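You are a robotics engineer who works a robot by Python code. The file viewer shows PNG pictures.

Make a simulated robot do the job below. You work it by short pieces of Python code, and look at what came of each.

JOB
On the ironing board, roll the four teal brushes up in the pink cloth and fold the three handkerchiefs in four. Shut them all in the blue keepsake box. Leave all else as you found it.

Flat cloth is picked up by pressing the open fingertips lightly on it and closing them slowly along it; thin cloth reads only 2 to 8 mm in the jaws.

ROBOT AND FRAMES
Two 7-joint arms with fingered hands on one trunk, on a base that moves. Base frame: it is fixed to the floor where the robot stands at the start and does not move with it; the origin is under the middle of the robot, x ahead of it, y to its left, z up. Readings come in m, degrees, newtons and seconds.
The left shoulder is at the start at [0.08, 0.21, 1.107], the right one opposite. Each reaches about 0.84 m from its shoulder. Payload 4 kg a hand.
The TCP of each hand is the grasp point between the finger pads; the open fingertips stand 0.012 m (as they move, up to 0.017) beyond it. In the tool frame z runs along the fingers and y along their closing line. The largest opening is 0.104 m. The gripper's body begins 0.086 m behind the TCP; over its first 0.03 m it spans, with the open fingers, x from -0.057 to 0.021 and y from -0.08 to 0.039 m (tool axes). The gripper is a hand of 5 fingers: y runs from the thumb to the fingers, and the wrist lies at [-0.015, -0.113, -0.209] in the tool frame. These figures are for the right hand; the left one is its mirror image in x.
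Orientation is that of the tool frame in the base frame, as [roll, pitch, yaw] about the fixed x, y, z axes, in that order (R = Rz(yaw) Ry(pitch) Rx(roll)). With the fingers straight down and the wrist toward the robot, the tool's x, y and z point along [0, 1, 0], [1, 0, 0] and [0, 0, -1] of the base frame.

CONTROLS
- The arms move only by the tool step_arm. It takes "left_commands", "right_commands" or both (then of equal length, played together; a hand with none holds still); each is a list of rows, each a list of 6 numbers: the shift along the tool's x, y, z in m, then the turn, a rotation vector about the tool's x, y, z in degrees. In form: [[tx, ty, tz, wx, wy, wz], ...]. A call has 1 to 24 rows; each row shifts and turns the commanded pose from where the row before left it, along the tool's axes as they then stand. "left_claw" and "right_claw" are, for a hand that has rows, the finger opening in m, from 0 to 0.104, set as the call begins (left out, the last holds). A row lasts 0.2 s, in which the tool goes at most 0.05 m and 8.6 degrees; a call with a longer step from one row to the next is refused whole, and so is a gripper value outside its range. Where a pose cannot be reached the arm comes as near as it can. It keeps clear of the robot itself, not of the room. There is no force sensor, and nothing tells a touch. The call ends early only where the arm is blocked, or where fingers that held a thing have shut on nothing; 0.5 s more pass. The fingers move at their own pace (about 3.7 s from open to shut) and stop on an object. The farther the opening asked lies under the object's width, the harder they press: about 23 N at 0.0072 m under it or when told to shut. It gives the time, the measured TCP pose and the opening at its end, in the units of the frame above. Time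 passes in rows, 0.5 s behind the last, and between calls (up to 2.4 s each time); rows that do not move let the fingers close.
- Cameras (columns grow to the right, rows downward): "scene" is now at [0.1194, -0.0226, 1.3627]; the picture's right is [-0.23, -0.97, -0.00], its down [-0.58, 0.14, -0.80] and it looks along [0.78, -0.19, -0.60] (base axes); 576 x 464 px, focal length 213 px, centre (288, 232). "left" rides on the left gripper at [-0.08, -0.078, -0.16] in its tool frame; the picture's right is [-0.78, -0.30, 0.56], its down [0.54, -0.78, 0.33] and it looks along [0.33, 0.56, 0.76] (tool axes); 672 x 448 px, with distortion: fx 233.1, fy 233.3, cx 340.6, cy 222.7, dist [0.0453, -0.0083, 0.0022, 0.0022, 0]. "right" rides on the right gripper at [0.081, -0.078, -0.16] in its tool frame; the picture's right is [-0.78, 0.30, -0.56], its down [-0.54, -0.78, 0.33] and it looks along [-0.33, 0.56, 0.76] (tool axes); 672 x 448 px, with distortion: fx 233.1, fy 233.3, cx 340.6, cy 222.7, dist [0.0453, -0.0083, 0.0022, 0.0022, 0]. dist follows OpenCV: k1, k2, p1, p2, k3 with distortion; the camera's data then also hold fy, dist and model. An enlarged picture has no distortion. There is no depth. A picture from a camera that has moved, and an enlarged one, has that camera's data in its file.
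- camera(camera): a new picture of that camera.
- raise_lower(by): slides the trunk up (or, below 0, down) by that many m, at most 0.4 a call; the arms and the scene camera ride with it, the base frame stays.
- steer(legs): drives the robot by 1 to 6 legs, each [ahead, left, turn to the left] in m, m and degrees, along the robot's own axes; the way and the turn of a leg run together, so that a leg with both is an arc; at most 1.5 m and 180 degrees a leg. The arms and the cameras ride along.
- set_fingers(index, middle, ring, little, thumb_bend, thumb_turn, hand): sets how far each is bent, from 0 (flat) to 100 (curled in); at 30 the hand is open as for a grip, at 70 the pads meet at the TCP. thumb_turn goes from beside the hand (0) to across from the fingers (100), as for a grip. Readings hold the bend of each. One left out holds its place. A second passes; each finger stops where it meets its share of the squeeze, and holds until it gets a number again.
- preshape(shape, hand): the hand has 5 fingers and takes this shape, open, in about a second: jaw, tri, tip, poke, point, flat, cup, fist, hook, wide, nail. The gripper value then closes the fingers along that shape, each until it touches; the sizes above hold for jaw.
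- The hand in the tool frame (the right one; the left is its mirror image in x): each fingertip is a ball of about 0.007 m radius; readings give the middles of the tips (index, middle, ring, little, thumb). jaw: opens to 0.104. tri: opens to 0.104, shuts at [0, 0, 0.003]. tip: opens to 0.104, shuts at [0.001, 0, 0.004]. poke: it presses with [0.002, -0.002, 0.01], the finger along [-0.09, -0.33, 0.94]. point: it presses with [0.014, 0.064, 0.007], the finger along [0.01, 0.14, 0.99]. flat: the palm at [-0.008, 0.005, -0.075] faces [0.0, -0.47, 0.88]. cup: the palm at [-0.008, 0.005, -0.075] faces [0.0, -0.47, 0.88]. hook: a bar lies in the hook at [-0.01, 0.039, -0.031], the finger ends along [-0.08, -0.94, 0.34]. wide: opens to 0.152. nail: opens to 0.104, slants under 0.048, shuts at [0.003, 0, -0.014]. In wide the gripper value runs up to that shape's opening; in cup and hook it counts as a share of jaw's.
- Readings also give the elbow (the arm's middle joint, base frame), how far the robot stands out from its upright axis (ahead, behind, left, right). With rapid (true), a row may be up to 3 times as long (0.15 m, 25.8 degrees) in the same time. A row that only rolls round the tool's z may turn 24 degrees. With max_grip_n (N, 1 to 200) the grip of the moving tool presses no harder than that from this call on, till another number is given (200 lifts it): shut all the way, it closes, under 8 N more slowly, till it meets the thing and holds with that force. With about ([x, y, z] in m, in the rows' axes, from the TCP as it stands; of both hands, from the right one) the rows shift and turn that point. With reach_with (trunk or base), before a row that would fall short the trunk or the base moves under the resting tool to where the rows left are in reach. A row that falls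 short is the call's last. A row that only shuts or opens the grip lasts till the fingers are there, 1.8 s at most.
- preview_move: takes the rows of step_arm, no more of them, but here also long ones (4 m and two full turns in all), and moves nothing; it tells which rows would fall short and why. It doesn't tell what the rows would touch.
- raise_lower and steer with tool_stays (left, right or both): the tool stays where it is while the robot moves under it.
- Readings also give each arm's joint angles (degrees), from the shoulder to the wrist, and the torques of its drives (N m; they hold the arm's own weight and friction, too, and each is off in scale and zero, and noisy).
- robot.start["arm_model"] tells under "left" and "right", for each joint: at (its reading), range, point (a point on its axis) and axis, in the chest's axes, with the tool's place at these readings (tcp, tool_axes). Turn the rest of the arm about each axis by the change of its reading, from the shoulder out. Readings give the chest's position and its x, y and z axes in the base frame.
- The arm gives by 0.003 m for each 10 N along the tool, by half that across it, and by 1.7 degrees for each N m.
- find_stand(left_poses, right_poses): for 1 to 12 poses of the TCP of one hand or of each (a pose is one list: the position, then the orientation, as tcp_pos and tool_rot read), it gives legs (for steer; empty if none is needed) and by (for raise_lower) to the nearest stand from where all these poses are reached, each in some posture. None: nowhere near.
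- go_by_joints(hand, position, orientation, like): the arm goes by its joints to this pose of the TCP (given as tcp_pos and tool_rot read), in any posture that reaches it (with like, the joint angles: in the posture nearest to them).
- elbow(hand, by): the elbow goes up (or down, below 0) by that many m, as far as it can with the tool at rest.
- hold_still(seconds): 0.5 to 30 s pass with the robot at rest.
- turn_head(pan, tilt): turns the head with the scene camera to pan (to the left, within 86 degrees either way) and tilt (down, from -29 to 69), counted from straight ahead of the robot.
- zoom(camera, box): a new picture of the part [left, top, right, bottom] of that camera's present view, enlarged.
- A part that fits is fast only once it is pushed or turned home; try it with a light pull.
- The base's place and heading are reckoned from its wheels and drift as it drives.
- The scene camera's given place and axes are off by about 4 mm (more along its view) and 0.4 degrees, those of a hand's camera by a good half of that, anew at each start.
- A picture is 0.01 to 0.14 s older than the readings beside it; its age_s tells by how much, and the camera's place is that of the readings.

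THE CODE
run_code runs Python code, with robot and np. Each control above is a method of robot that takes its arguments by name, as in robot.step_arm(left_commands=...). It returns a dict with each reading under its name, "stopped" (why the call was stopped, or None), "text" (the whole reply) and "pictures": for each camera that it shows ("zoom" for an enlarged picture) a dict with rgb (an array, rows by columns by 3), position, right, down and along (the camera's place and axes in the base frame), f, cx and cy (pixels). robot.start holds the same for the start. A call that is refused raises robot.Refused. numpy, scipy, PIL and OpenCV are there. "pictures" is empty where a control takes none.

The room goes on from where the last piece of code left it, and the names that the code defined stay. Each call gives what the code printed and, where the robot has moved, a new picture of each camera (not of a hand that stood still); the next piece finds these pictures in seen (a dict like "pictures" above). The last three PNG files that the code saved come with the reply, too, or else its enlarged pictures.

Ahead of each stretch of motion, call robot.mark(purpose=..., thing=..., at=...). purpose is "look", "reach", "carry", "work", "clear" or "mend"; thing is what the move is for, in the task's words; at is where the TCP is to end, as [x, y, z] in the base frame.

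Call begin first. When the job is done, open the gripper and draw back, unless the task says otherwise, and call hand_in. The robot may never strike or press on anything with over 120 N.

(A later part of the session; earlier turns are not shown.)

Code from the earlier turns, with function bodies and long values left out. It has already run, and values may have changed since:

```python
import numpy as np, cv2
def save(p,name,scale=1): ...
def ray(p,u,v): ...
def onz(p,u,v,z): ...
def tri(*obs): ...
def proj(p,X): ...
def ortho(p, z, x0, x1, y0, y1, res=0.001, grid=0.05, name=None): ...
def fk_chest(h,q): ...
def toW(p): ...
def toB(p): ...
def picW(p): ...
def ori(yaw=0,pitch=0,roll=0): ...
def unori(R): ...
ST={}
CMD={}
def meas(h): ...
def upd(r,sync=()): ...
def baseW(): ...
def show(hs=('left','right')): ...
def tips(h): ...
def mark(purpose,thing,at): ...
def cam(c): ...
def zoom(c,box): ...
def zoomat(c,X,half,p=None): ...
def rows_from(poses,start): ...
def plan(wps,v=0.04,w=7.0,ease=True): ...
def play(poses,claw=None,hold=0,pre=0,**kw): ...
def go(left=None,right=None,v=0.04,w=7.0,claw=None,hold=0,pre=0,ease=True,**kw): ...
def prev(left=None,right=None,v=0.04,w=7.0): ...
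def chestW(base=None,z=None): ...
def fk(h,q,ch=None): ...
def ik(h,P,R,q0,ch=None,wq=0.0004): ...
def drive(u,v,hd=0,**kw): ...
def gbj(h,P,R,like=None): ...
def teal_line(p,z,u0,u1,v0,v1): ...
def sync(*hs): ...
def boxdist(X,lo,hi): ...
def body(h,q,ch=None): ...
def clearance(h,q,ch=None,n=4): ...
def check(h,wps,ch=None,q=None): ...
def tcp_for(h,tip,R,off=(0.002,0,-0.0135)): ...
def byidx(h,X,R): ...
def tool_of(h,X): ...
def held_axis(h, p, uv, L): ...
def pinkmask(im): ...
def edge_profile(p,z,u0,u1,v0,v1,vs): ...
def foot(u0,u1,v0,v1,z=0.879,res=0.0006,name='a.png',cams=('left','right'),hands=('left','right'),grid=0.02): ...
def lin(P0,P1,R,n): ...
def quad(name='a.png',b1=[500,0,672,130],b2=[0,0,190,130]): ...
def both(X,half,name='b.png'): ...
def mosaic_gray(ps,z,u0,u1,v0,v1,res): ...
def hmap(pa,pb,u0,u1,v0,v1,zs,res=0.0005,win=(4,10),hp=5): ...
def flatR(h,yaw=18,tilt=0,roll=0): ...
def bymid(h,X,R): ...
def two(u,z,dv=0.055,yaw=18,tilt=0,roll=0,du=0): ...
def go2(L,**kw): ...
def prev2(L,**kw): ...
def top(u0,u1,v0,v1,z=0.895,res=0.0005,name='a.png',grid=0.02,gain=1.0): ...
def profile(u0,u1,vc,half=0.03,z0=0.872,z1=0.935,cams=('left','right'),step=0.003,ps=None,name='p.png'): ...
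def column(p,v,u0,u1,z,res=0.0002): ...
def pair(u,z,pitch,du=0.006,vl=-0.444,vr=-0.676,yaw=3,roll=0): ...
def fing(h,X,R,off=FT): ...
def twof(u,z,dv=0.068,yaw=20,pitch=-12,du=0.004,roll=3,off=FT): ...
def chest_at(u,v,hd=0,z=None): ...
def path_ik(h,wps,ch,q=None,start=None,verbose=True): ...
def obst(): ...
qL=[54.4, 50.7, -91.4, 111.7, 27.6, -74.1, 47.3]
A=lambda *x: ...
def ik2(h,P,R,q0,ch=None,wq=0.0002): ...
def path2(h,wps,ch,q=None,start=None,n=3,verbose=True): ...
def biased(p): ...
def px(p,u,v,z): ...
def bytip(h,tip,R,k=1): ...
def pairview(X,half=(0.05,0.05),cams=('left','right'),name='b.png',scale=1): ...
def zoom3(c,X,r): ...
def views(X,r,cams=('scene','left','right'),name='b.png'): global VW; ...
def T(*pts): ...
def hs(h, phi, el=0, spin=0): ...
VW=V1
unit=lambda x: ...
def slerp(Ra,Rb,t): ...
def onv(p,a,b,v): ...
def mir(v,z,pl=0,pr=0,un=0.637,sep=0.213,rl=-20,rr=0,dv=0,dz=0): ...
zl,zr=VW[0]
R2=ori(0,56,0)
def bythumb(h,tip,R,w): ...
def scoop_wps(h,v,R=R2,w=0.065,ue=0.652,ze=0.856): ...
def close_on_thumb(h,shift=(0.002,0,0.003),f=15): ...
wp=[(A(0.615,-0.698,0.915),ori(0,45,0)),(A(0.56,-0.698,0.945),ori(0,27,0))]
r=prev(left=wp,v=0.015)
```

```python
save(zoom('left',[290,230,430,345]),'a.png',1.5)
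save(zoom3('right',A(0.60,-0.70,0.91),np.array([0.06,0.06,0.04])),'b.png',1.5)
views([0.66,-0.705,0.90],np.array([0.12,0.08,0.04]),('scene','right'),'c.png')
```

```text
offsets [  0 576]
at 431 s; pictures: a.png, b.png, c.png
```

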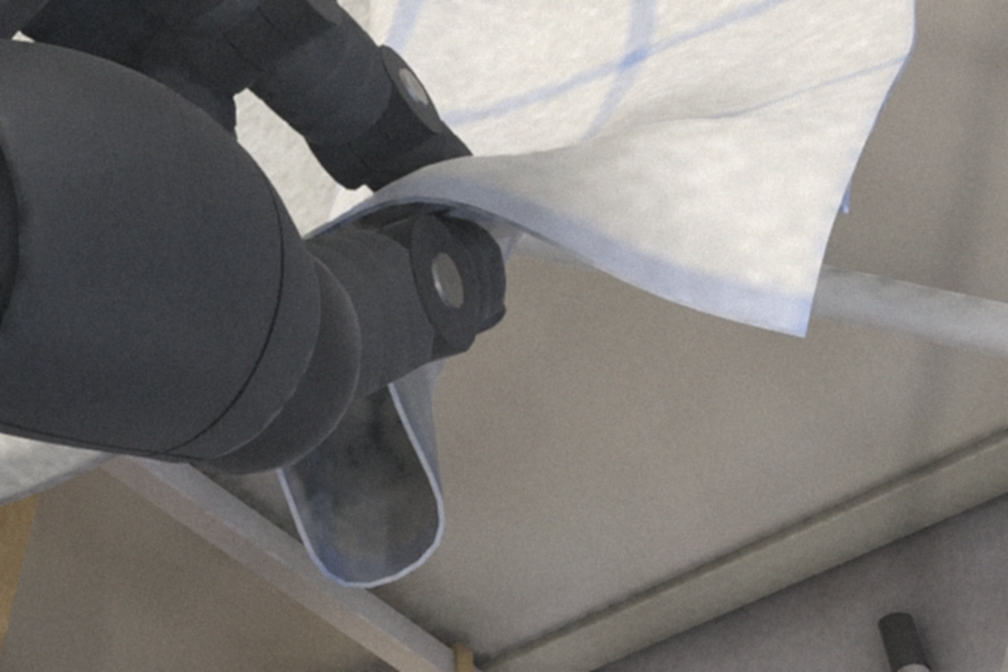

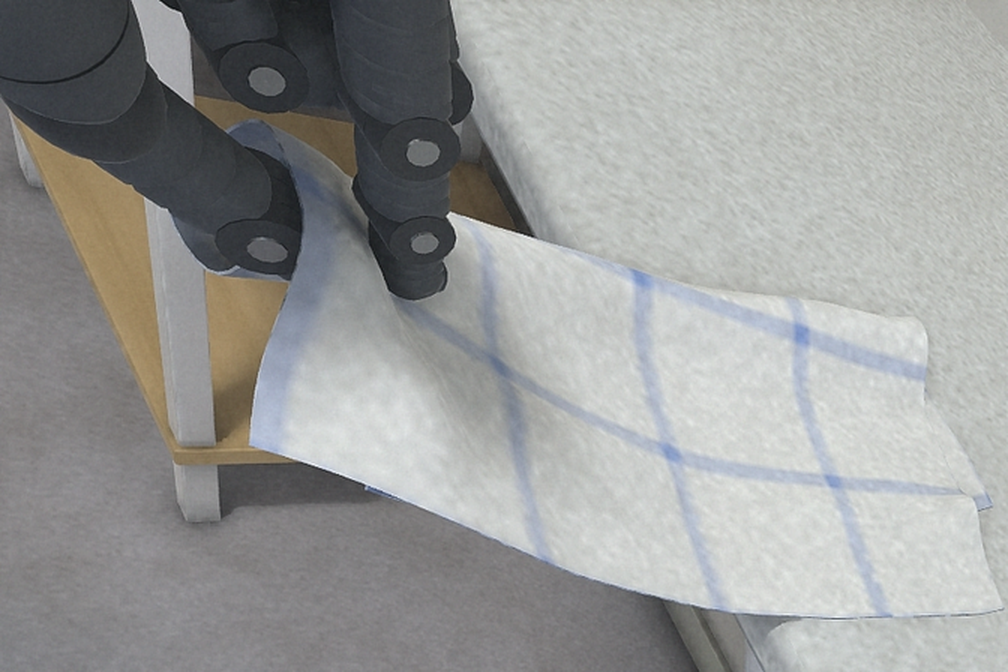

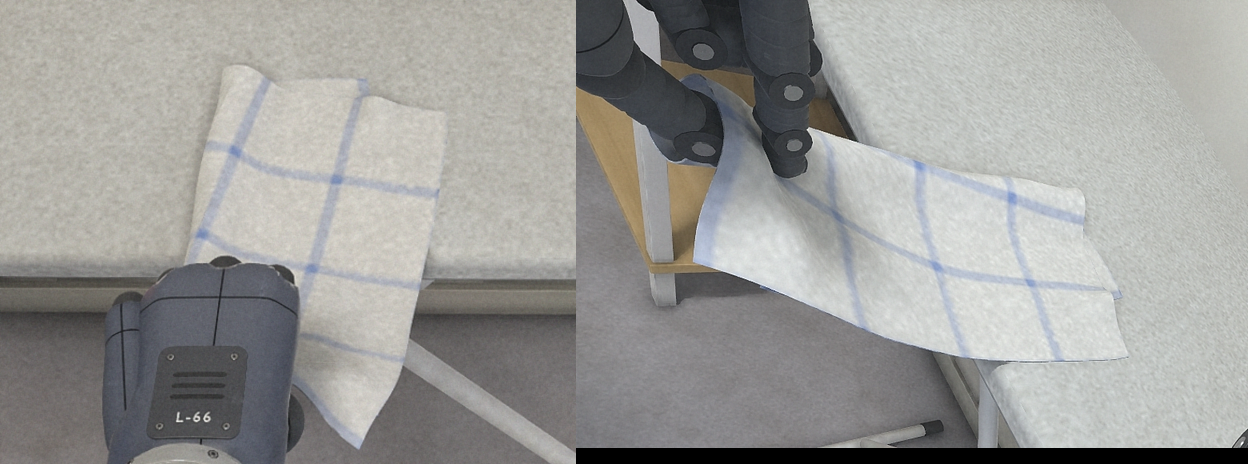

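```python
za=zoom('left',[290,230,430,345]);zb=zoom3('right',A(0.60,-0.70,0.91),np.array([0.06,0.06,0.04]))
f=lambda x,y:(x/1.5,y/1.5)
print('top near corner',tri((za,*f(806,336)),(zb,*f(250,445))))
print('bottom near corner',tri((za,*f(848,212)),(zb,*f(366,490))))
print('pinch',tips('left')[[0,4]].round(3))
for nm,a,b in[('top far corner',(446,110),(1128,357)),('bottom far corner',(367,80),(1122,297)),('x far',(337,180),(1031,283)),('x mid',(314,268),(936,266)),('loop far stripe',(266,80),(1084,220))]: print(nm,T(a,b))
```

```text
top near corner (array([ 0.5229, -0.7404,  0.9335]), [0.0011, 0.0011])
bottom near corner (array([ 0.5411, -0.7486,  0.9281]), [0.0009, 0.0009])
pinch [[ 0.565 -0.7    0.943]
 [ 0.553 -0.698  0.937]]
top far corner (array([ 0.7565, -0.7829,  0.8774]), 0.0016)
bottom far corner (array([ 0.7774, -0.7364,  0.8808]), 0.0004)
x far (array([ 0.7035, -0.7217,  0.884 ]), 0.0003)
x mid (array([ 0.6414, -0.7124,  0.8923]), 0.0008)
loop far stripe (array([ 0.7688, -0.6781,  0.8925]), 0.0004)
at 431 s; pictures: 787_zoom.png, 789_zoom.png
```

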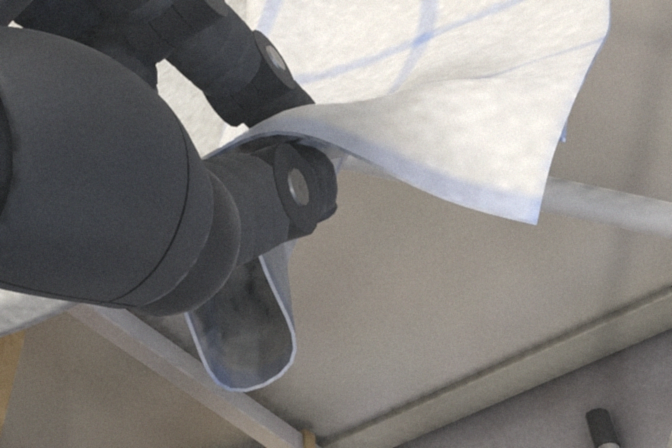

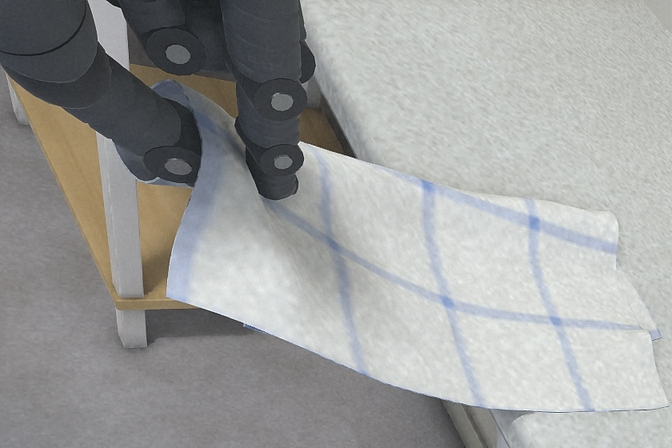

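```python
Rr=ori(50,-3,0)
mark('mend','white handkerchief',A(0.748,-0.675,0.891))
wp=[(A(0.70,-0.80,0.97),ori(45,0,0)),(A(0.742,-0.716,0.915),Rr),(A(0.742,-0.716,0.8912),Rr)]
r=prev(right=wp)
go(right=wp,v=[0.035,0.03,0.01],claw={'right':0.0})
show(['right']);print(tips('right')[[0,4]].round(4))
go(right=[(A(0.745,-0.696,0.8912),ori(54,-3,0))],v=0.007)
show(['right'])
views([0.70,-0.705,0.89],np.array([0.09,0.08,0.02]),('scene','left','right'),'c.png')
```

```text
10 rows; every row is in reach
right fingertips at the last pose, as now bent (base frame): [[0.683, -0.771, 0.887], [0.674, -0.793, 0.939], [0.683, -0.806, 0.948], [0.69, -0.814, 0.955], [0.654, -0.799, 0.89]]
right [ 0.7421 -0.7153  0.8918] [50.  -3.1  0. ] err mm [0.1 0.7 0.6] w 0.0 q [7.3, 58.0, -71.0, 54.1, 58.3, -51.2, -8.5]
t 433.8 base [ 0.1497 -0.7601  0.6   ] chest z 1.287
[[ 0.7414 -0.7129  0.8887]
 [ 0.7379 -0.7219  0.8894]]
right [ 0.7447 -0.6953  0.8917] [54.  -3.1 -0.1] err mm [-0.3  0.7  0.5] w 0.0 q [2.9, 59.3, -69.4, 49.1, 61.9, -50.8, -14.4]
t 435.2 base [ 0.1497 -0.7601  0.6   ] chest z 1.2869
offsets [   0  576 1248]
at 435 s; pictures: scene, right, c.png
```

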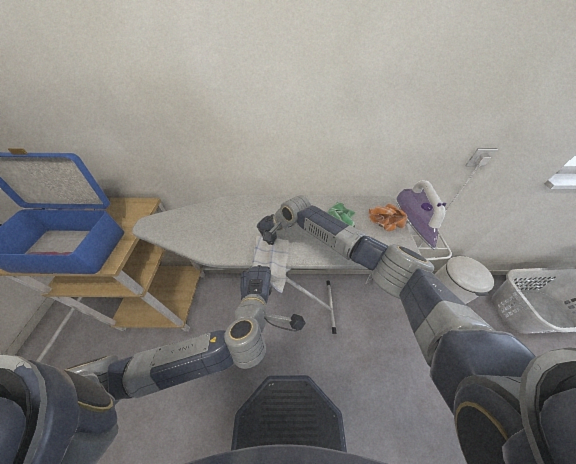

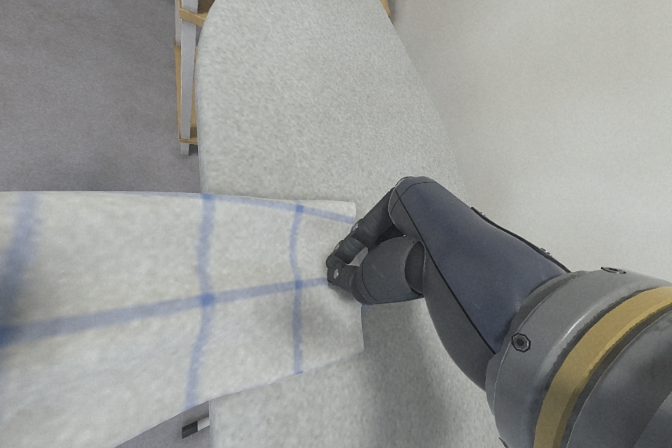

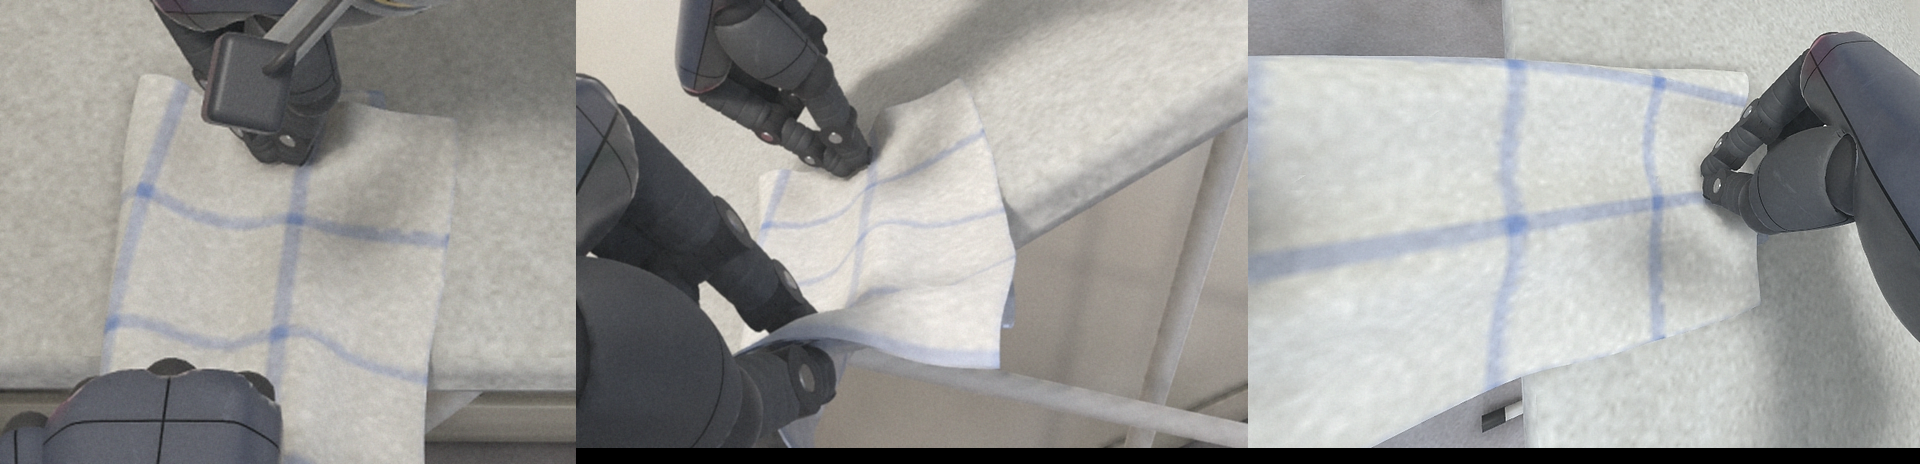

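```python
print('top far',T((452,118),(1759,303)),'bottom far',onz(VW[0][0],384,91,0.88).round(4))
print('x far',T((295,219),(1657,201)),'x mid',T((281,333),(1517,224)),'loop',T((145,189),(1658,82)))
```

```text
top far (array([ 0.7618, -0.7636,  0.8834]), 0.0011) bottom far [ 0.7792 -0.7366  0.88  ]
x far (array([ 0.7122, -0.7038,  0.8863]), 0.0014) x mid (array([ 0.6524, -0.7027,  0.903 ]), 0.0016) loop (array([ 0.7106, -0.6512,  0.9088]), 0.0005)
at 435 s; pictures: none, as the robot has not moved
```

```python
go(right=[(A(0.749,-0.671,0.8912),ori(61,-3,0))],v=0.007)
mark('clear','white handkerchief',A(0.66,-0.88,0.99))
go(right=[(A(0.748,-0.673,0.925),ori(60,-3,0)),(A(0.70,-0.80,0.975),ori(48,0,0)),(A(0.66,-0.88,0.99),ori(45,0,0))],v=[0.015,0.035,0.035])
show(['right'])
views([0.66,-0.705,0.90],np.array([0.12,0.08,0.04]),('scene','left','right'),'c.png')
top(0.52,0.86,-0.88,-0.48,z=0.882,name='b.png')
```

```text
right [ 0.6603 -0.8806  0.9905] [45.1 -0.1 -0.2] err mm [ 0.3 -0.6  0.5] w 0.0 q [48.4, 54.1, -75.4, 97.3, 58.2, -69.3, -6.0]
t 440.2 base [ 0.1497 -0.7601  0.6   ] chest z 1.2867
offsets [   0  576 1248]
at 440 s; pictures: scene, right, c.png, b.png
```

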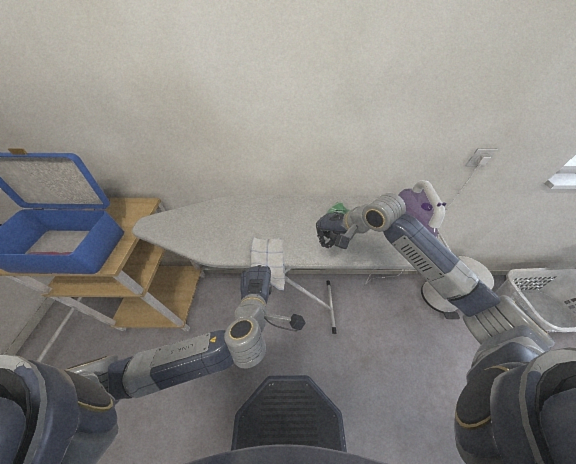

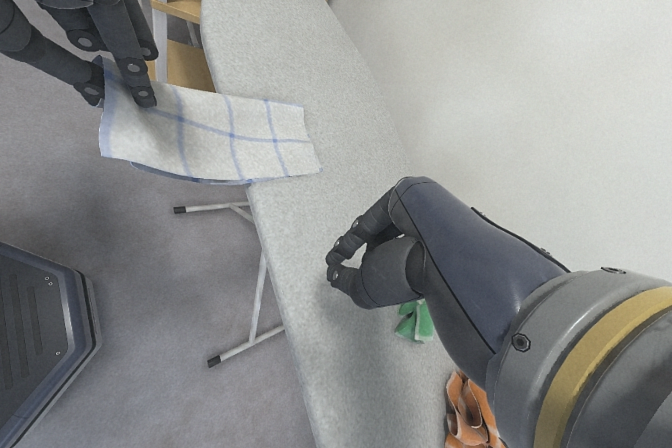

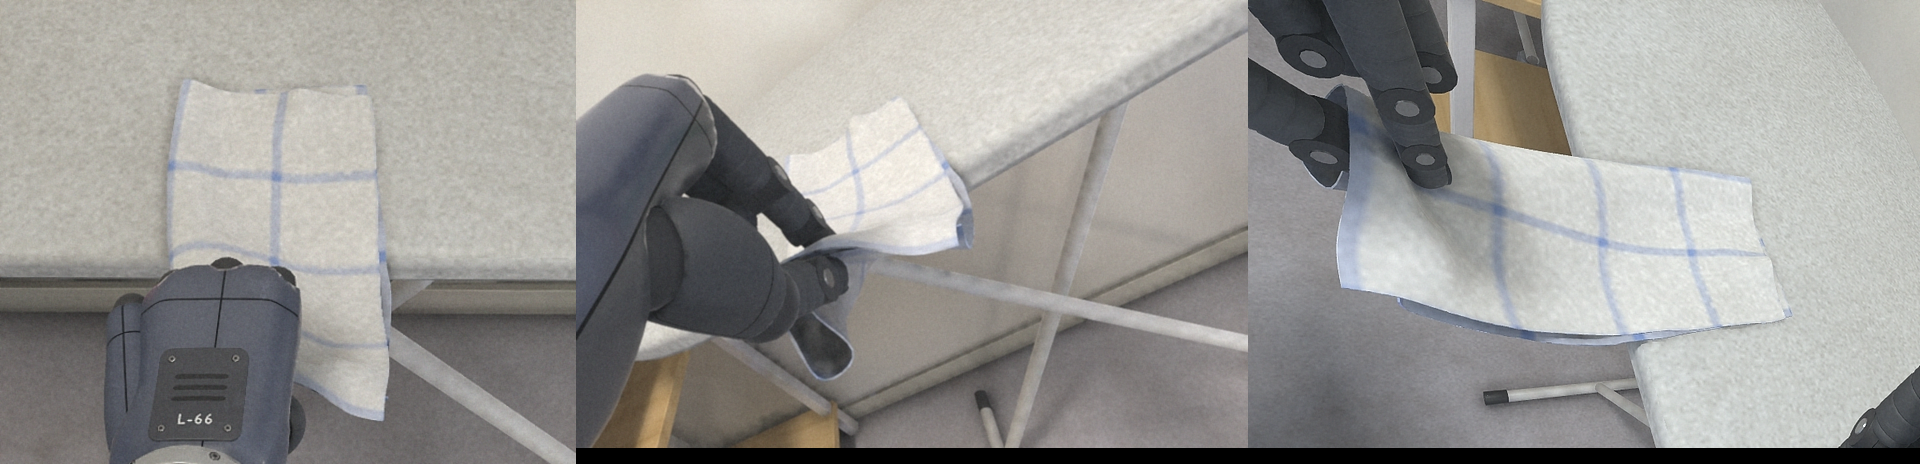

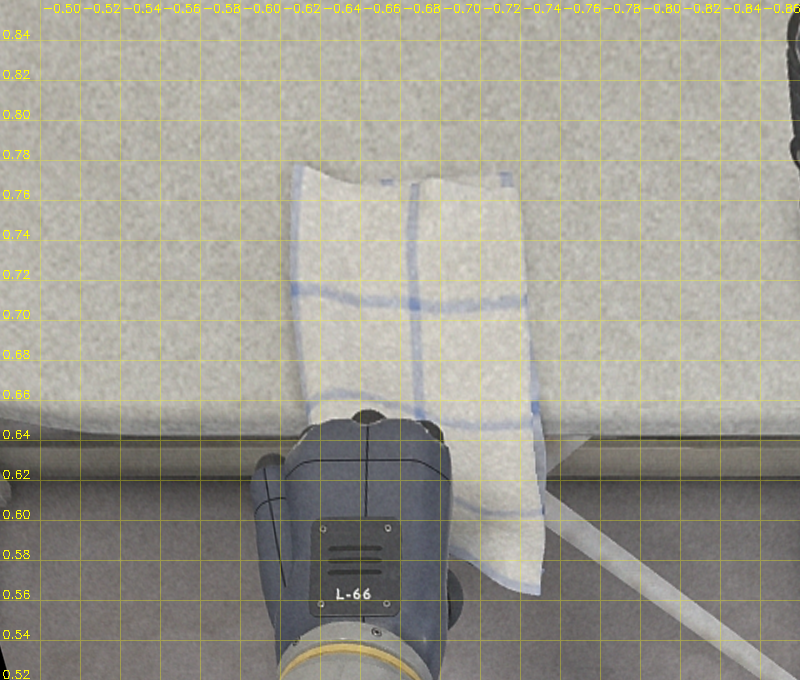

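```python
mark('work','white handkerchief',A(0.725,-0.684,0.905))
wp=[(A(0.538,-0.698,0.952),ori(2,19,0)),(A(0.57,-0.696,0.985),ori(3,8,0)),(A(0.64,-0.69,0.982),ori(4,-8,0))]
path2('left',wp,None,start=CMD['left'],n=2);r=prev(left=wp,v=0.015)
if 'every row' in r['text']:
    go(left=wp,v=0.015,w=5);show(['left'])
    views([0.67,-0.695,0.92],np.array([0.09,0.07,0.06]),('scene','left','right'),'c.png')
```

```text
left [ 0.538 -0.698  0.952] e 0.0 margin 24 q [  54.   34. -123.  121.  -27.  -89.   77.] el [ 0.32 -0.4   1.04] [(0.141, 'hand', 'board')]
   left [ 0.57  -0.696  0.985] e 0.0 margin 27 q [  77.  -17. -104.  120.  -33.  -79.   16.] el [ 0.19 -0.63  1.  ] [(0.148, 'hand', 'board')]
   left [ 0.64  -0.69   0.982] e 0.0036 margin 1 q [106. -65. -94.  99. -56. -69. -20.] el [ 0.29 -0.82  1.16] [(0.128, 'hand', 'board')]
11 rows; every row is in reach
left fingertips at the last pose, as now bent (base frame): [[0.572, -0.751, 0.977], [0.576, -0.74, 1.04], [0.576, -0.724, 1.048], [0.575, -0.712, 1.052], [0.559, -0.749, 0.98]]
left [ 0.6406 -0.6904  0.9823] [ 4.  -7.9 -0. ] err mm [ 0.6 -0.4  0.3] w 0.0 q [19.4, 40.6, -57.6, 99.5, 14.7, -99.2, 47.1]
t 442.9 base [ 0.1497 -0.7601  0.6   ] chest z 1.2863
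offsets [   0  576 1248]
at 443 s; pictures: scene, left, c.png
```

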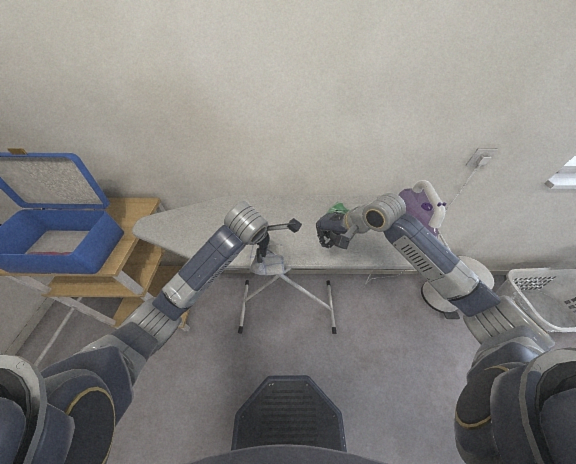

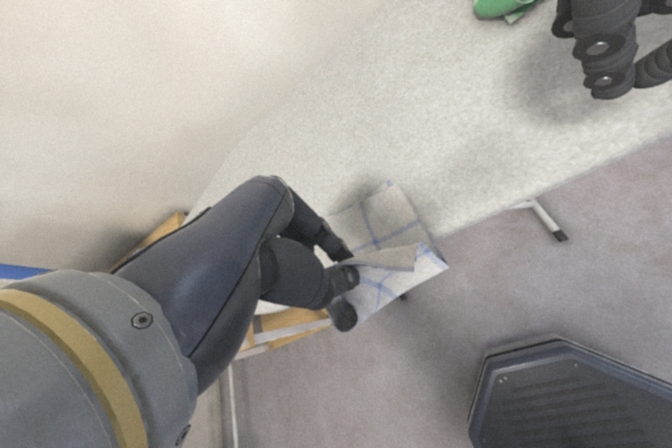

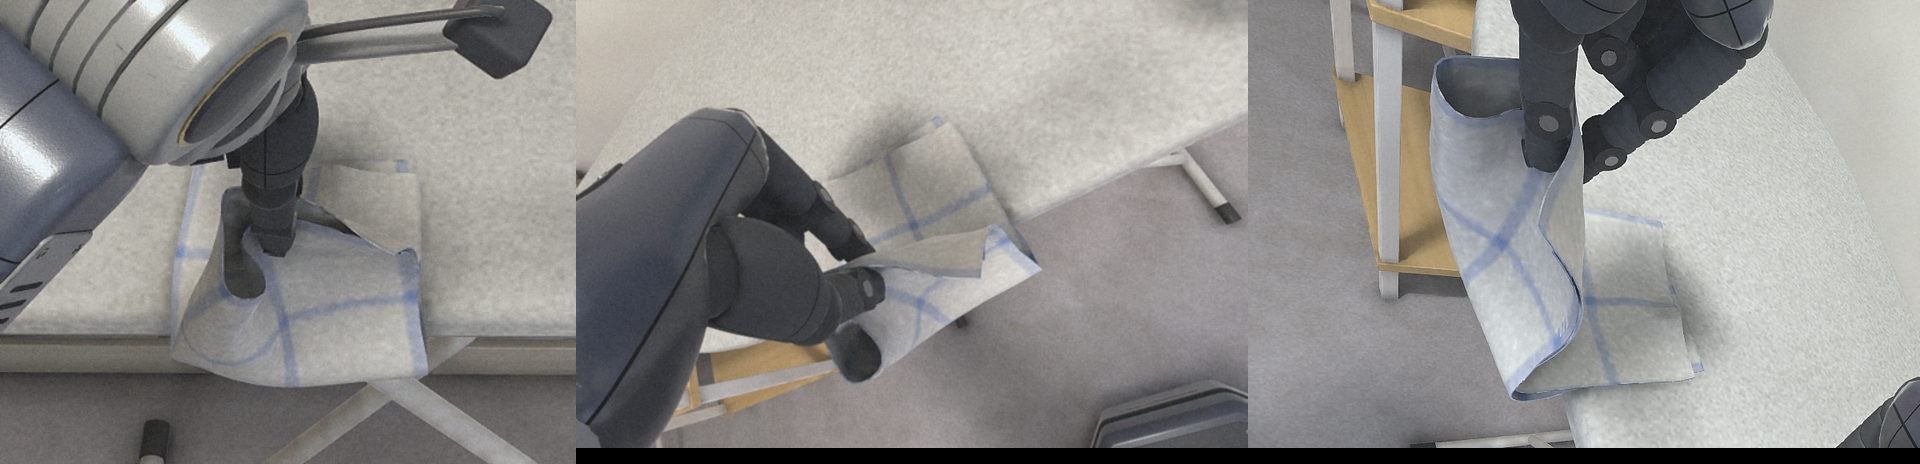

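```python
fb=T((407,160),(1703,372));ft=T((416,176),(1696,376));print(fb,ft,'left far',onz(VW[0][0],192,167,0.895).round(3),'fold right',T((427,374),(1514,400)))
wp=[(A(0.69,-0.686,0.955),ori(4,-20,0)),(A(0.718,-0.684,0.922),ori(4,-32,0))]
path2('left',wp,None,start=CMD['left'],n=2);r=prev(left=wp,v=0.015)
if 'every row' in r['text']:
    go(left=wp,v=0.013,w=5);show(['left'])
    views([0.68,-0.69,0.90],np.array([0.08,0.07,0.03]),('scene','left','right'),'c.png')
```

```text
(array([ 0.7457, -0.7399,  0.8804]), 0.0009) (array([ 0.7349, -0.7448,  0.8837]), 0.0006) left far [ 0.731 -0.632  0.895] fold right (array([ 0.6219, -0.7523,  0.8822]), 0.0002)
   left [ 0.69  -0.686  0.955] e 0.0 margin 30 q [ 21.  64. -76.  75.  48. -85.  53.] el [ 0.47 -0.44  1.15] [(0.092, 'hand', 'board')]
   left [ 0.718 -0.684  0.922] e 0.0 margin 31 q [ 10.  67. -72.  48.  58. -84.  39.] el [ 0.5  -0.48  1.16] [(0.048, 'hand', 'board')]
9 rows; every row is in reach
left fingertips at the last pose, as now bent (base frame): [[0.648, -0.753, 0.917], [0.678, -0.742, 0.973], [0.68, -0.727, 0.98], [0.682, -0.715, 0.984], [0.638, -0.75, 0.925]]
left [ 0.718  -0.6842  0.922 ] [  4.1 -31.9   0.1] err mm [-0.  -0.2  0. ] w 0.0 q [4.7, 57.5, -45.6, 50.1, 34.4, -91.8, 32.3]
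t 445.6 base [ 0.1497 -0.7601  0.6   ] chest z 1.2863
offsets [   0  576 1248]
at 446 s; pictures: scene, left, c.png
```

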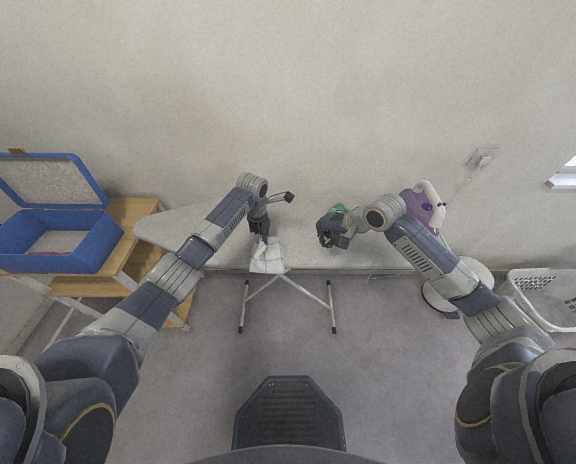

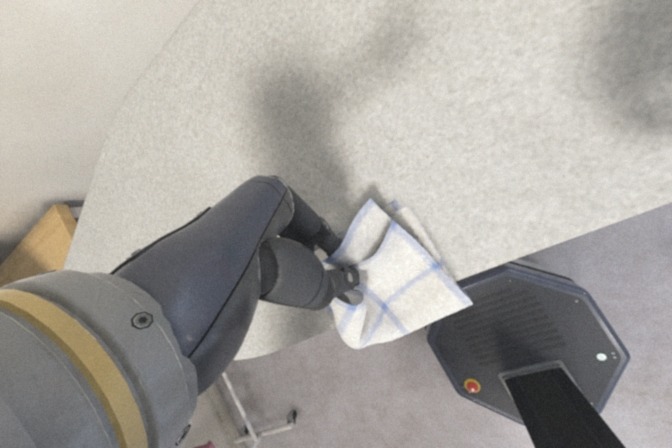

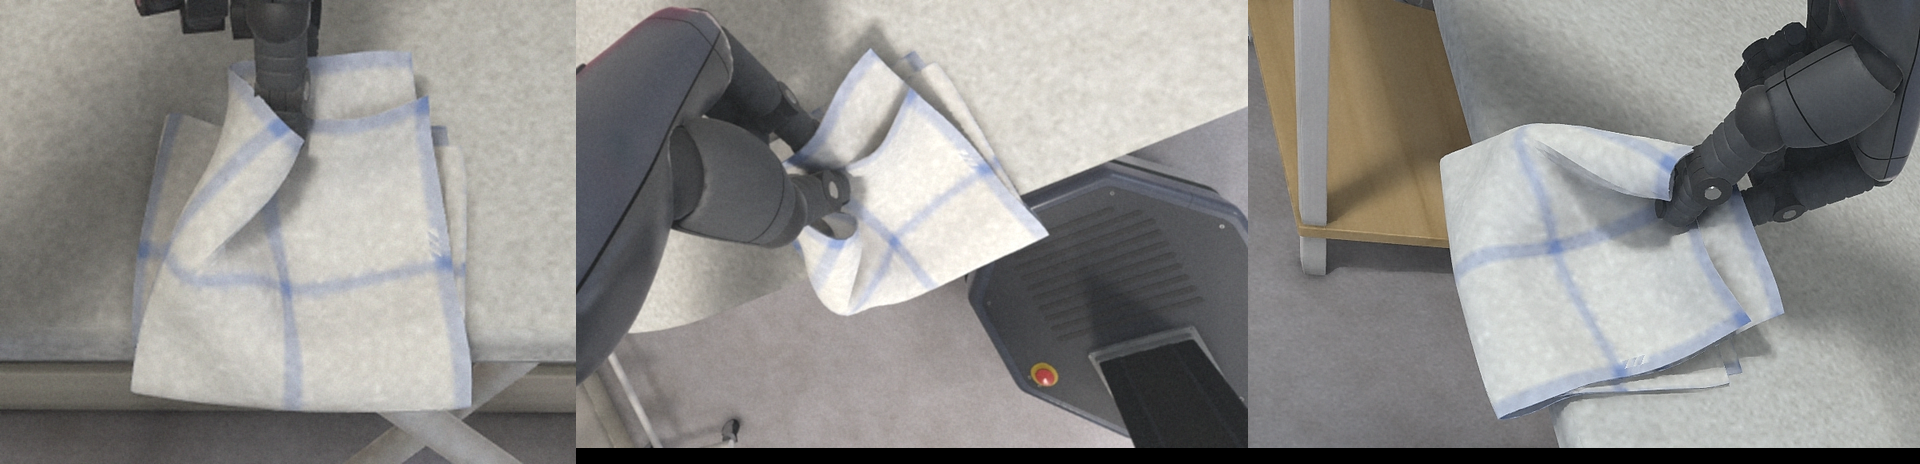

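```python
for nm,a,b in[('outer R',(428,97),(1749,319)),('inner R',(411,55),(1783,313)),('low1 R',(447,126),(1741,373)),('low2 R',(461,147),(1729,386)),('fold R',(470,405),(1501,418)),('fold L',(132,391),(1441,158)),('curl tip',(303,141),(1671,199)),('curl base',(185,275),(1527,133)),('x',(287,290),(1557,247))]: print(nm,T(a,b))
print('low L',onz(VW[0][0],168,113,0.892).round(3),tips('left')[[0,4]].round(3))
```

```text
outer R (array([ 0.7292, -0.7344,  0.9215]), 0.0004)
inner R (array([ 0.7543, -0.7271,  0.9152]), 0.0001)
low1 R (array([ 0.7446, -0.7402,  0.8822]), 0.0009)
low2 R (array([ 0.7366, -0.7457,  0.8798]), 0.0007)
fold R (array([ 0.6302, -0.7508,  0.8725]), 0.0)
fold L (array([ 0.6337, -0.6311,  0.8771]), 0.001)
curl tip (array([ 0.6962, -0.6924,  0.9404]), 0.0004)
curl base (array([ 0.654 , -0.6531,  0.9212]), 0.001)
x (array([ 0.6639, -0.6853,  0.8955]), 0.0007)
low L [ 0.744 -0.634  0.892] [[ 0.719 -0.687  0.917]
 [ 0.707 -0.685  0.924]]
at 446 s; pictures: none, as the robot has not moved
```

```python
Rq=ori(2,-34,0)
go(left=[(A(0.715,-0.691,0.909),Rq)],v=0.007)
mark('clear','white handkerchief',A(0.74,-0.64,0.93))
play({'left':lin(A(0.715,-0.691,0.909),A(0.733,-0.691,0.913),Rq,6)},claw={'left':0.036})
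show(['left']);print(tips('left')[[0,4]].round(3))
views([0.69,-0.69,0.90],np.array([0.08,0.07,0.03]),('scene','left','right'),'c.png')
```

```text
left [ 0.7327 -0.691   0.9121] [  1.8 -33.9  -0. ] err mm [-0.3  0.  -0.9] w 0.0372 q [0.2, 61.3, -44.3, 38.7, 36.3, -88.1, 27.2]
t 449.1 base [ 0.1497 -0.7601  0.6   ] chest z 1.2863
[[ 0.752 -0.69   0.895]
 [ 0.709 -0.693  0.924]]
offsets [   0  576 1248]
at 449 s; pictures: scene, left, c.png
```

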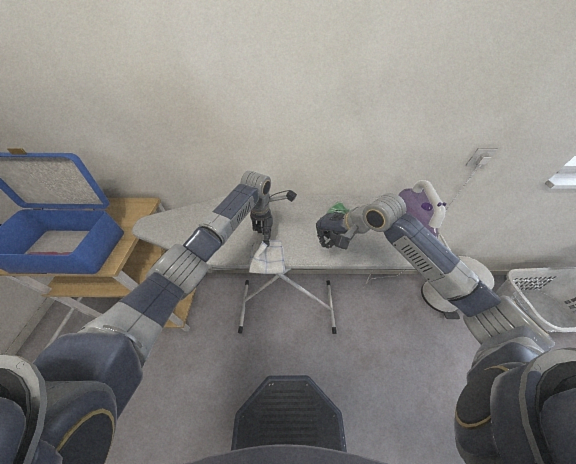

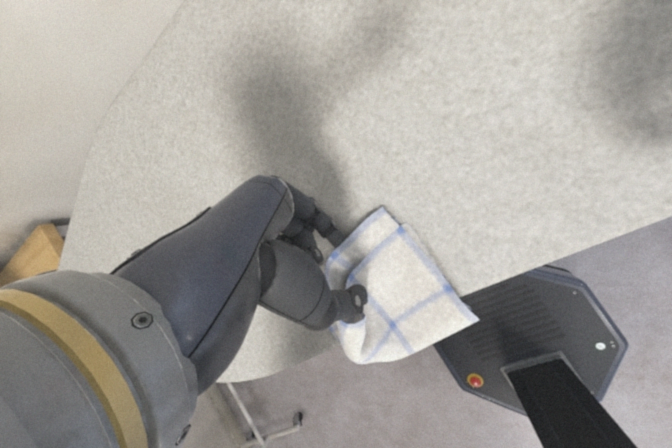

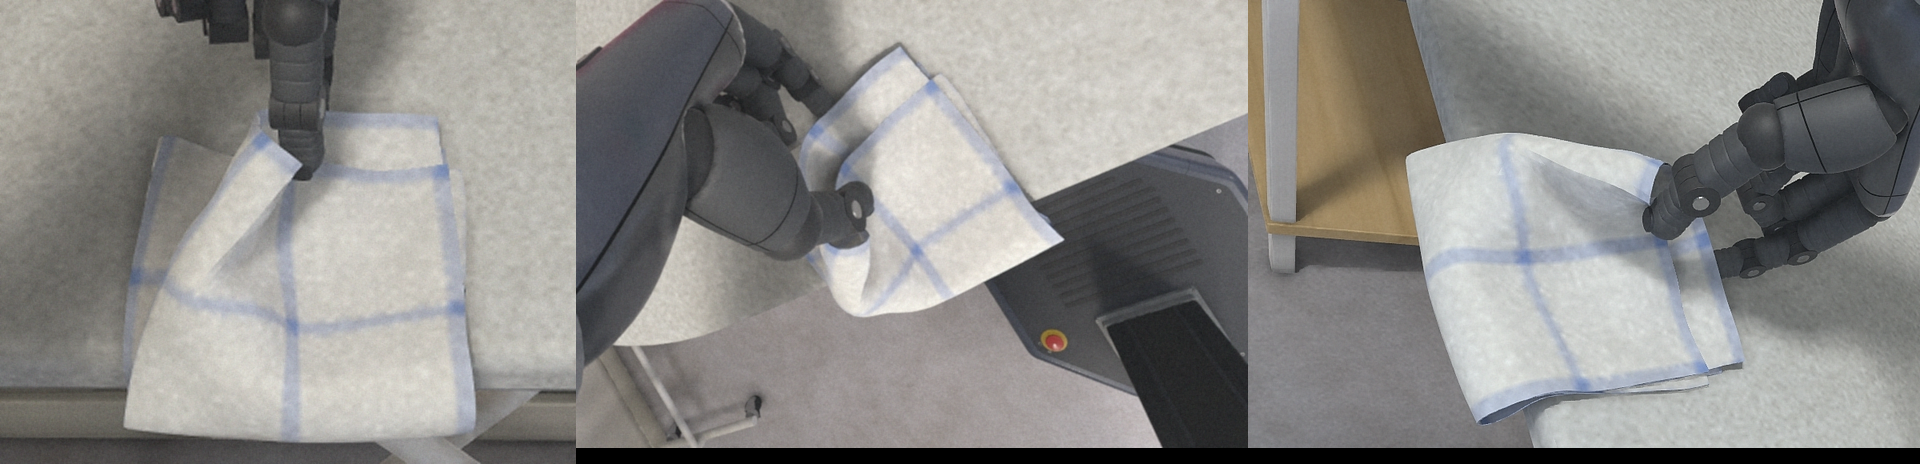

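```python
mark('work','white handkerchief',A(0.742,-0.625,0.905))
wp=[bythumb('left',[0.710,-0.690,0.925],ori(2,-28,0),0.052),bythumb('left',[0.713,-0.662,0.918],ori(0,-20,0),0.052),bythumb('left',[0.717,-0.632,0.910],ori(0,-13,0),0.052)]
go(left=wp,v=0.008,w=4,claw={'left':0.052})
show(['left']);print(tips('left')[[0,4]].round(3))
views([0.69,-0.69,0.90],np.array([0.08,0.07,0.03]),('scene','left','right'),'c.png')
```

```text
left [ 0.7503 -0.6312  0.9045] [ -0.1 -13.   -0.1] err mm [-0.7  0.8 -0.7] w 0.0508 q [18.1, 48.0, -51.4, 65.6, 24.9, -76.8, 27.9]
t 451.9 base [ 0.1497 -0.7601  0.6   ] chest z 1.2861
[[ 0.782 -0.631  0.893]
 [ 0.717 -0.632  0.909]]
offsets [   0  576 1248]
at 452 s; pictures: scene, left, c.png
```

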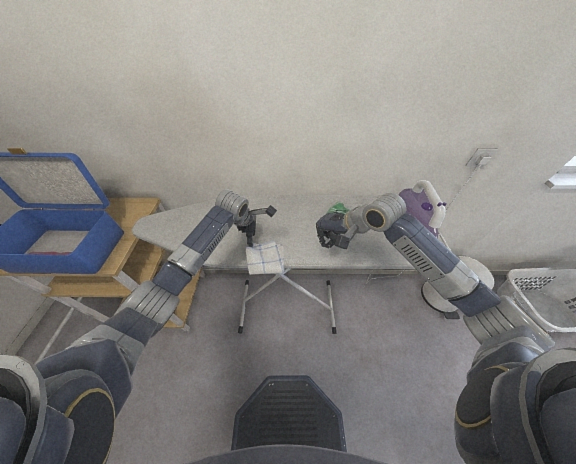

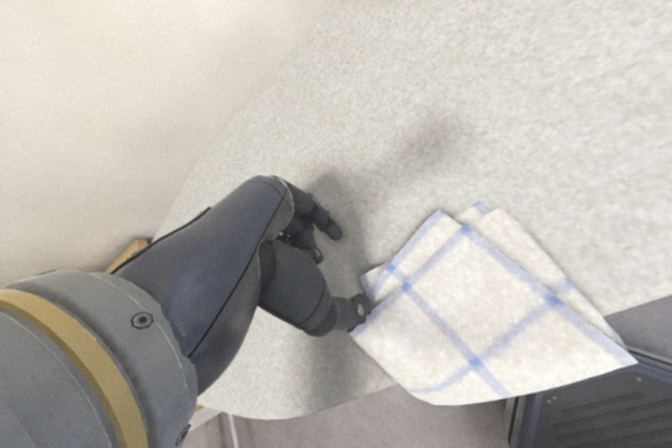

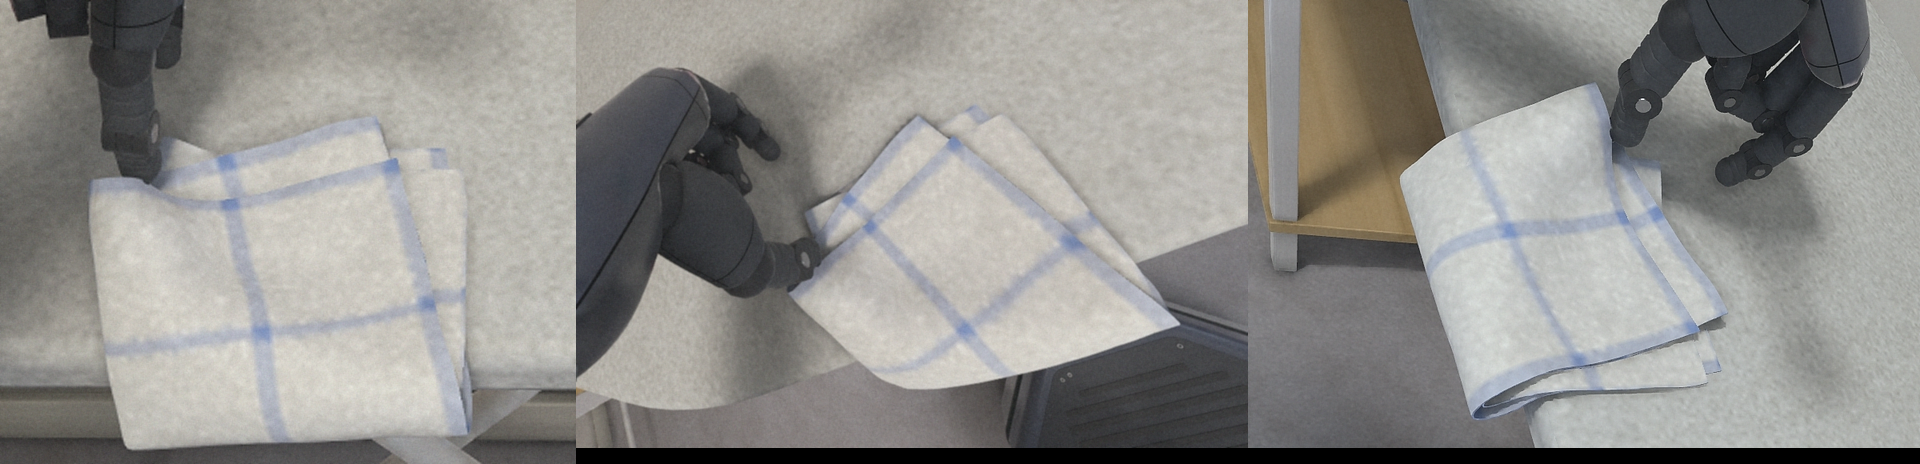

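```python
for nm,a,b in[('outer R',(397,158),(1698,333)),('inner R',(380,117),(1727,314)),('low1 R',(445,149),(1720,372)),('low2 R',(463,169),(1707,385)),('fold R',(467,434),(1478,417)),('fold L',(127,449),(1401,177)),('up L',(90,181),(1596,84)),('low L',(168,139),(1661,171)),('x',(261,331),(1510,230)),('L mid',(104,351),(1467,134))]: print(nm,T(a,b))
```

```text
outer R (array([ 0.7357, -0.7223,  0.8878]), 0.0009)
inner R (array([ 0.7512, -0.7155,  0.8934]), 0.0005)
low1 R (array([ 0.7452, -0.7398,  0.8809]), 0.0008)
low2 R (array([ 0.7348, -0.7468,  0.8822]), 0.001)
fold R (array([ 0.6317, -0.7497,  0.8698]), 0.0004)
fold L (array([ 0.6309, -0.6301,  0.8604]), 0.0009)
up L (array([ 0.705 , -0.6162,  0.9174]), 0.0005)
low L (array([ 0.7401, -0.6372,  0.8951]), 0.0003)
x (array([ 0.6576, -0.6783,  0.8941]), 0.0)
L mid (array([ 0.6562, -0.6223,  0.8831]), 0.0003)
at 452 s; pictures: none, as the robot has not moved
```

```python
Rt=ori(-10,10,0);w_=0.052
mark('mend','white handkerchief',A(0.745,-0.66,0.90))
wp=[bythumb('left',[0.719,-0.634,0.935],ori(-3,-4,0),w_),bythumb('left',[0.690,-0.637,0.932],Rt,w_),bythumb('left',[0.692,-0.638,0.8905],Rt,w_)]
go(left=wp,v=[0.015,0.015,0.01],w=5);show(['left'])
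go(left=[bythumb('left',[0.714,-0.656,0.8905],ori(-18,10,0),w_)],v=0.007);show(['left'])
mark('reach','white handkerchief',A(0.645,-0.69,0.89))
go(left=[bythumb('left',[0.712,-0.655,0.92],ori(-16,12,0),w_),(A(0.66,-0.66,0.965),ori(-5,25,0))],v=[0.012,0.03])
views([0.69,-0.69,0.89],np.array([0.08,0.07,0.03]),('scene','left','right'),'c.png')
```

```text
left [ 0.7249 -0.643   0.8989] [-9.8  9.8  0.2] err mm [ 0.3  0.7 -0.5] w 0.0521 q [35.0, 26.9, -60.6, 87.4, 8.4, -55.8, 20.5]
t 455.0 base [ 0.1497 -0.7601  0.6   ] chest z 1.2867
left [ 0.7462 -0.6659  0.8994] [-17.8   9.7   0. ] err mm [0.7 0.4 0. ] w 0.0527 q [31.6, 34.0, -62.0, 80.8, 18.9, -51.6, 14.8]
t 456.5 base [ 0.1497 -0.7601  0.6   ] chest z 1.2862
offsets [   0  576 1248]
at 459 s; pictures: scene, left, c.png
```

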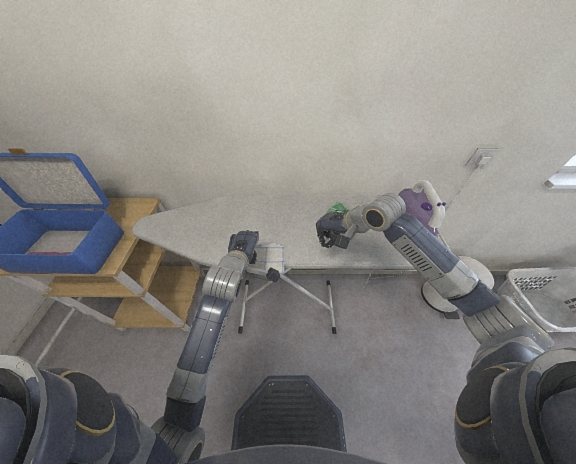

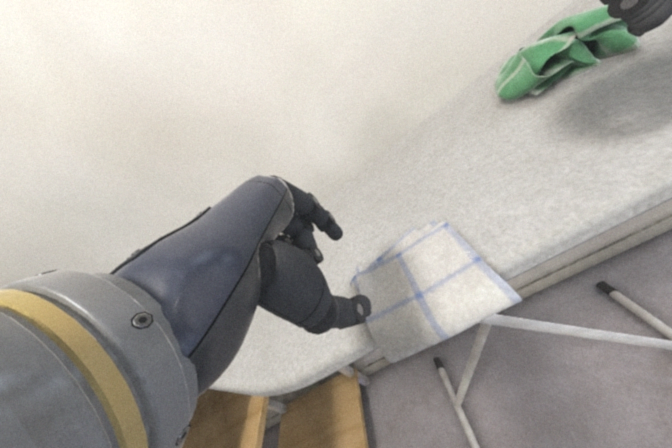

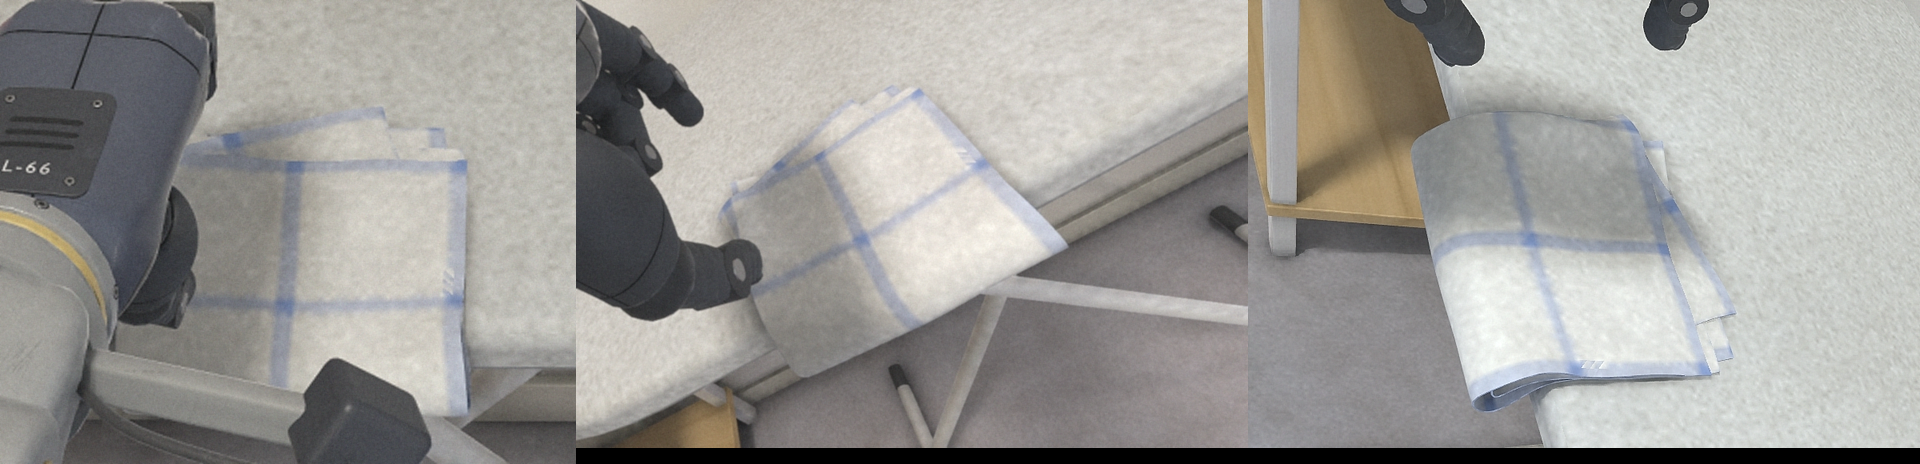

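```python
for nm,a,b in[('fold mid',(917,325),(1437,252)),('fold R',(1068,246),(1478,408)),('fold L',(800,377),(1414,145)),('outer R',(919,88),(1713,376)),('x',(863,240),(1530,238))]: print(nm,T(a,b))
show();print(ST['left_elbow'])
for vb,ub in((-0.15,0.29),(-0.22,0.29),(-0.1,0.25)):
    ch=chest_at(ub,vb,0,1.286);print(vb,ub)
    path2('left',[(A(0.80,0.02,1.05),ori(-90,20,0)),(A(0.80,0.03,0.94),ori(-90,20,0)),(A(0.80,0.105,0.84),ori(-90,20,0))],ch,qL,start=(A(ub+0.47,vb+0.1,1.05),ori()))
```

```text
fold mid (array([ 0.6268, -0.6885,  0.8771]), 0.0029)
fold R (array([ 0.6286, -0.7518,  0.8717]), 0.0013)
fold L (array([ 0.634 , -0.6293,  0.8668]), 0.0018)
outer R (array([ 0.7275, -0.7503,  0.8852]), 0.0004)
x (array([ 0.661 , -0.6876,  0.8898]), 0.0012)
left [ 0.6603 -0.6596  0.9649] [-4.9 25.1 -0.2] err mm [ 0.3  0.4 -0.1] w 0.0524 q [47.3, -2.2, -63.6, 110.7, -14.0, -48.5, 13.0]
right [ 0.6603 -0.8809  0.9905] [45.1 -0.1 -0.1] err mm [ 0.3 -0.9  0.5] w 0.0 q [48.4, 54.2, -75.3, 97.3, 58.3, -69.4, -6.0]
t 458.6 base [ 0.1497 -0.7601  0.6   ] chest z 1.2863
[0.147, -0.572, 0.987]
-0.15 0.29
   left [0.8  0.02 1.05] e 0.0 margin 30 q [ 50.  65. -69.  69. 114. -85. -76.] el [0.53 0.28 1.15] [(0.035, 'hand', 'lid2')]
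   left [0.8  0.03 0.94] e 0.0 margin 33 q [ 49.  56. -73.  58. 110. -82. -91.] el [0.52 0.25 1.11] [(0.016, 'hand', 'lid0')]
   left [0.8   0.105 0.84 ] e 0.0001 margin 24 q [  42.   58.  -85.   26.  125.  -86. -119.] el [0.55 0.24 1.12] [(-0.002, 'wrist', 'lid0')]
-0.22 0.29
   left [0.8  0.02 1.05] e 0.0 margin 29 q [ 56.  76. -84.  61. 132. -86. -89.] el [0.52 0.24 1.21] [(0.036, 'hand', 'lid2')]
   left [0.8  0.03 0.94] e 0.0 margin 31 q [  53.   66.  -88.   49.  128.  -84. -103.] el [0.52 0.22 1.16] [(0.016, 'hand', 'lid0')]
   left [0.8   0.105 0.84 ] e 0.0052 margin 1 q [  36.   62.  -90.    3.  134.  -97. -131.] el [0.58 0.16 1.14] [(0.004, 'wrist', 'lid0')]
-0.1 0.25
   left [0.8  0.02 1.05] e 0.0 margin 31 q [ 37.  64. -61.  60. 108. -84. -75.] el [0.53 0.28 1.15] [(0.035, 'hand', 'lid2')]
   left [0.8  0.03 0.94] e 0.0 margin 34 q [ 36.  56. -63.  49. 105. -81. -90.] el [0.52 0.26 1.11] [(0.016, 'hand', 'lid0')]
   left [0.8   0.105 0.84 ] e 0.0002 margin 13 q [  28.   58.  -69.   15.  116.  -86. -118.] el [0.54 0.24 1.12] [(-0.002, 'wrist', 'lid0')]
at 459 s; pictures: none, as the robot has not moved
```

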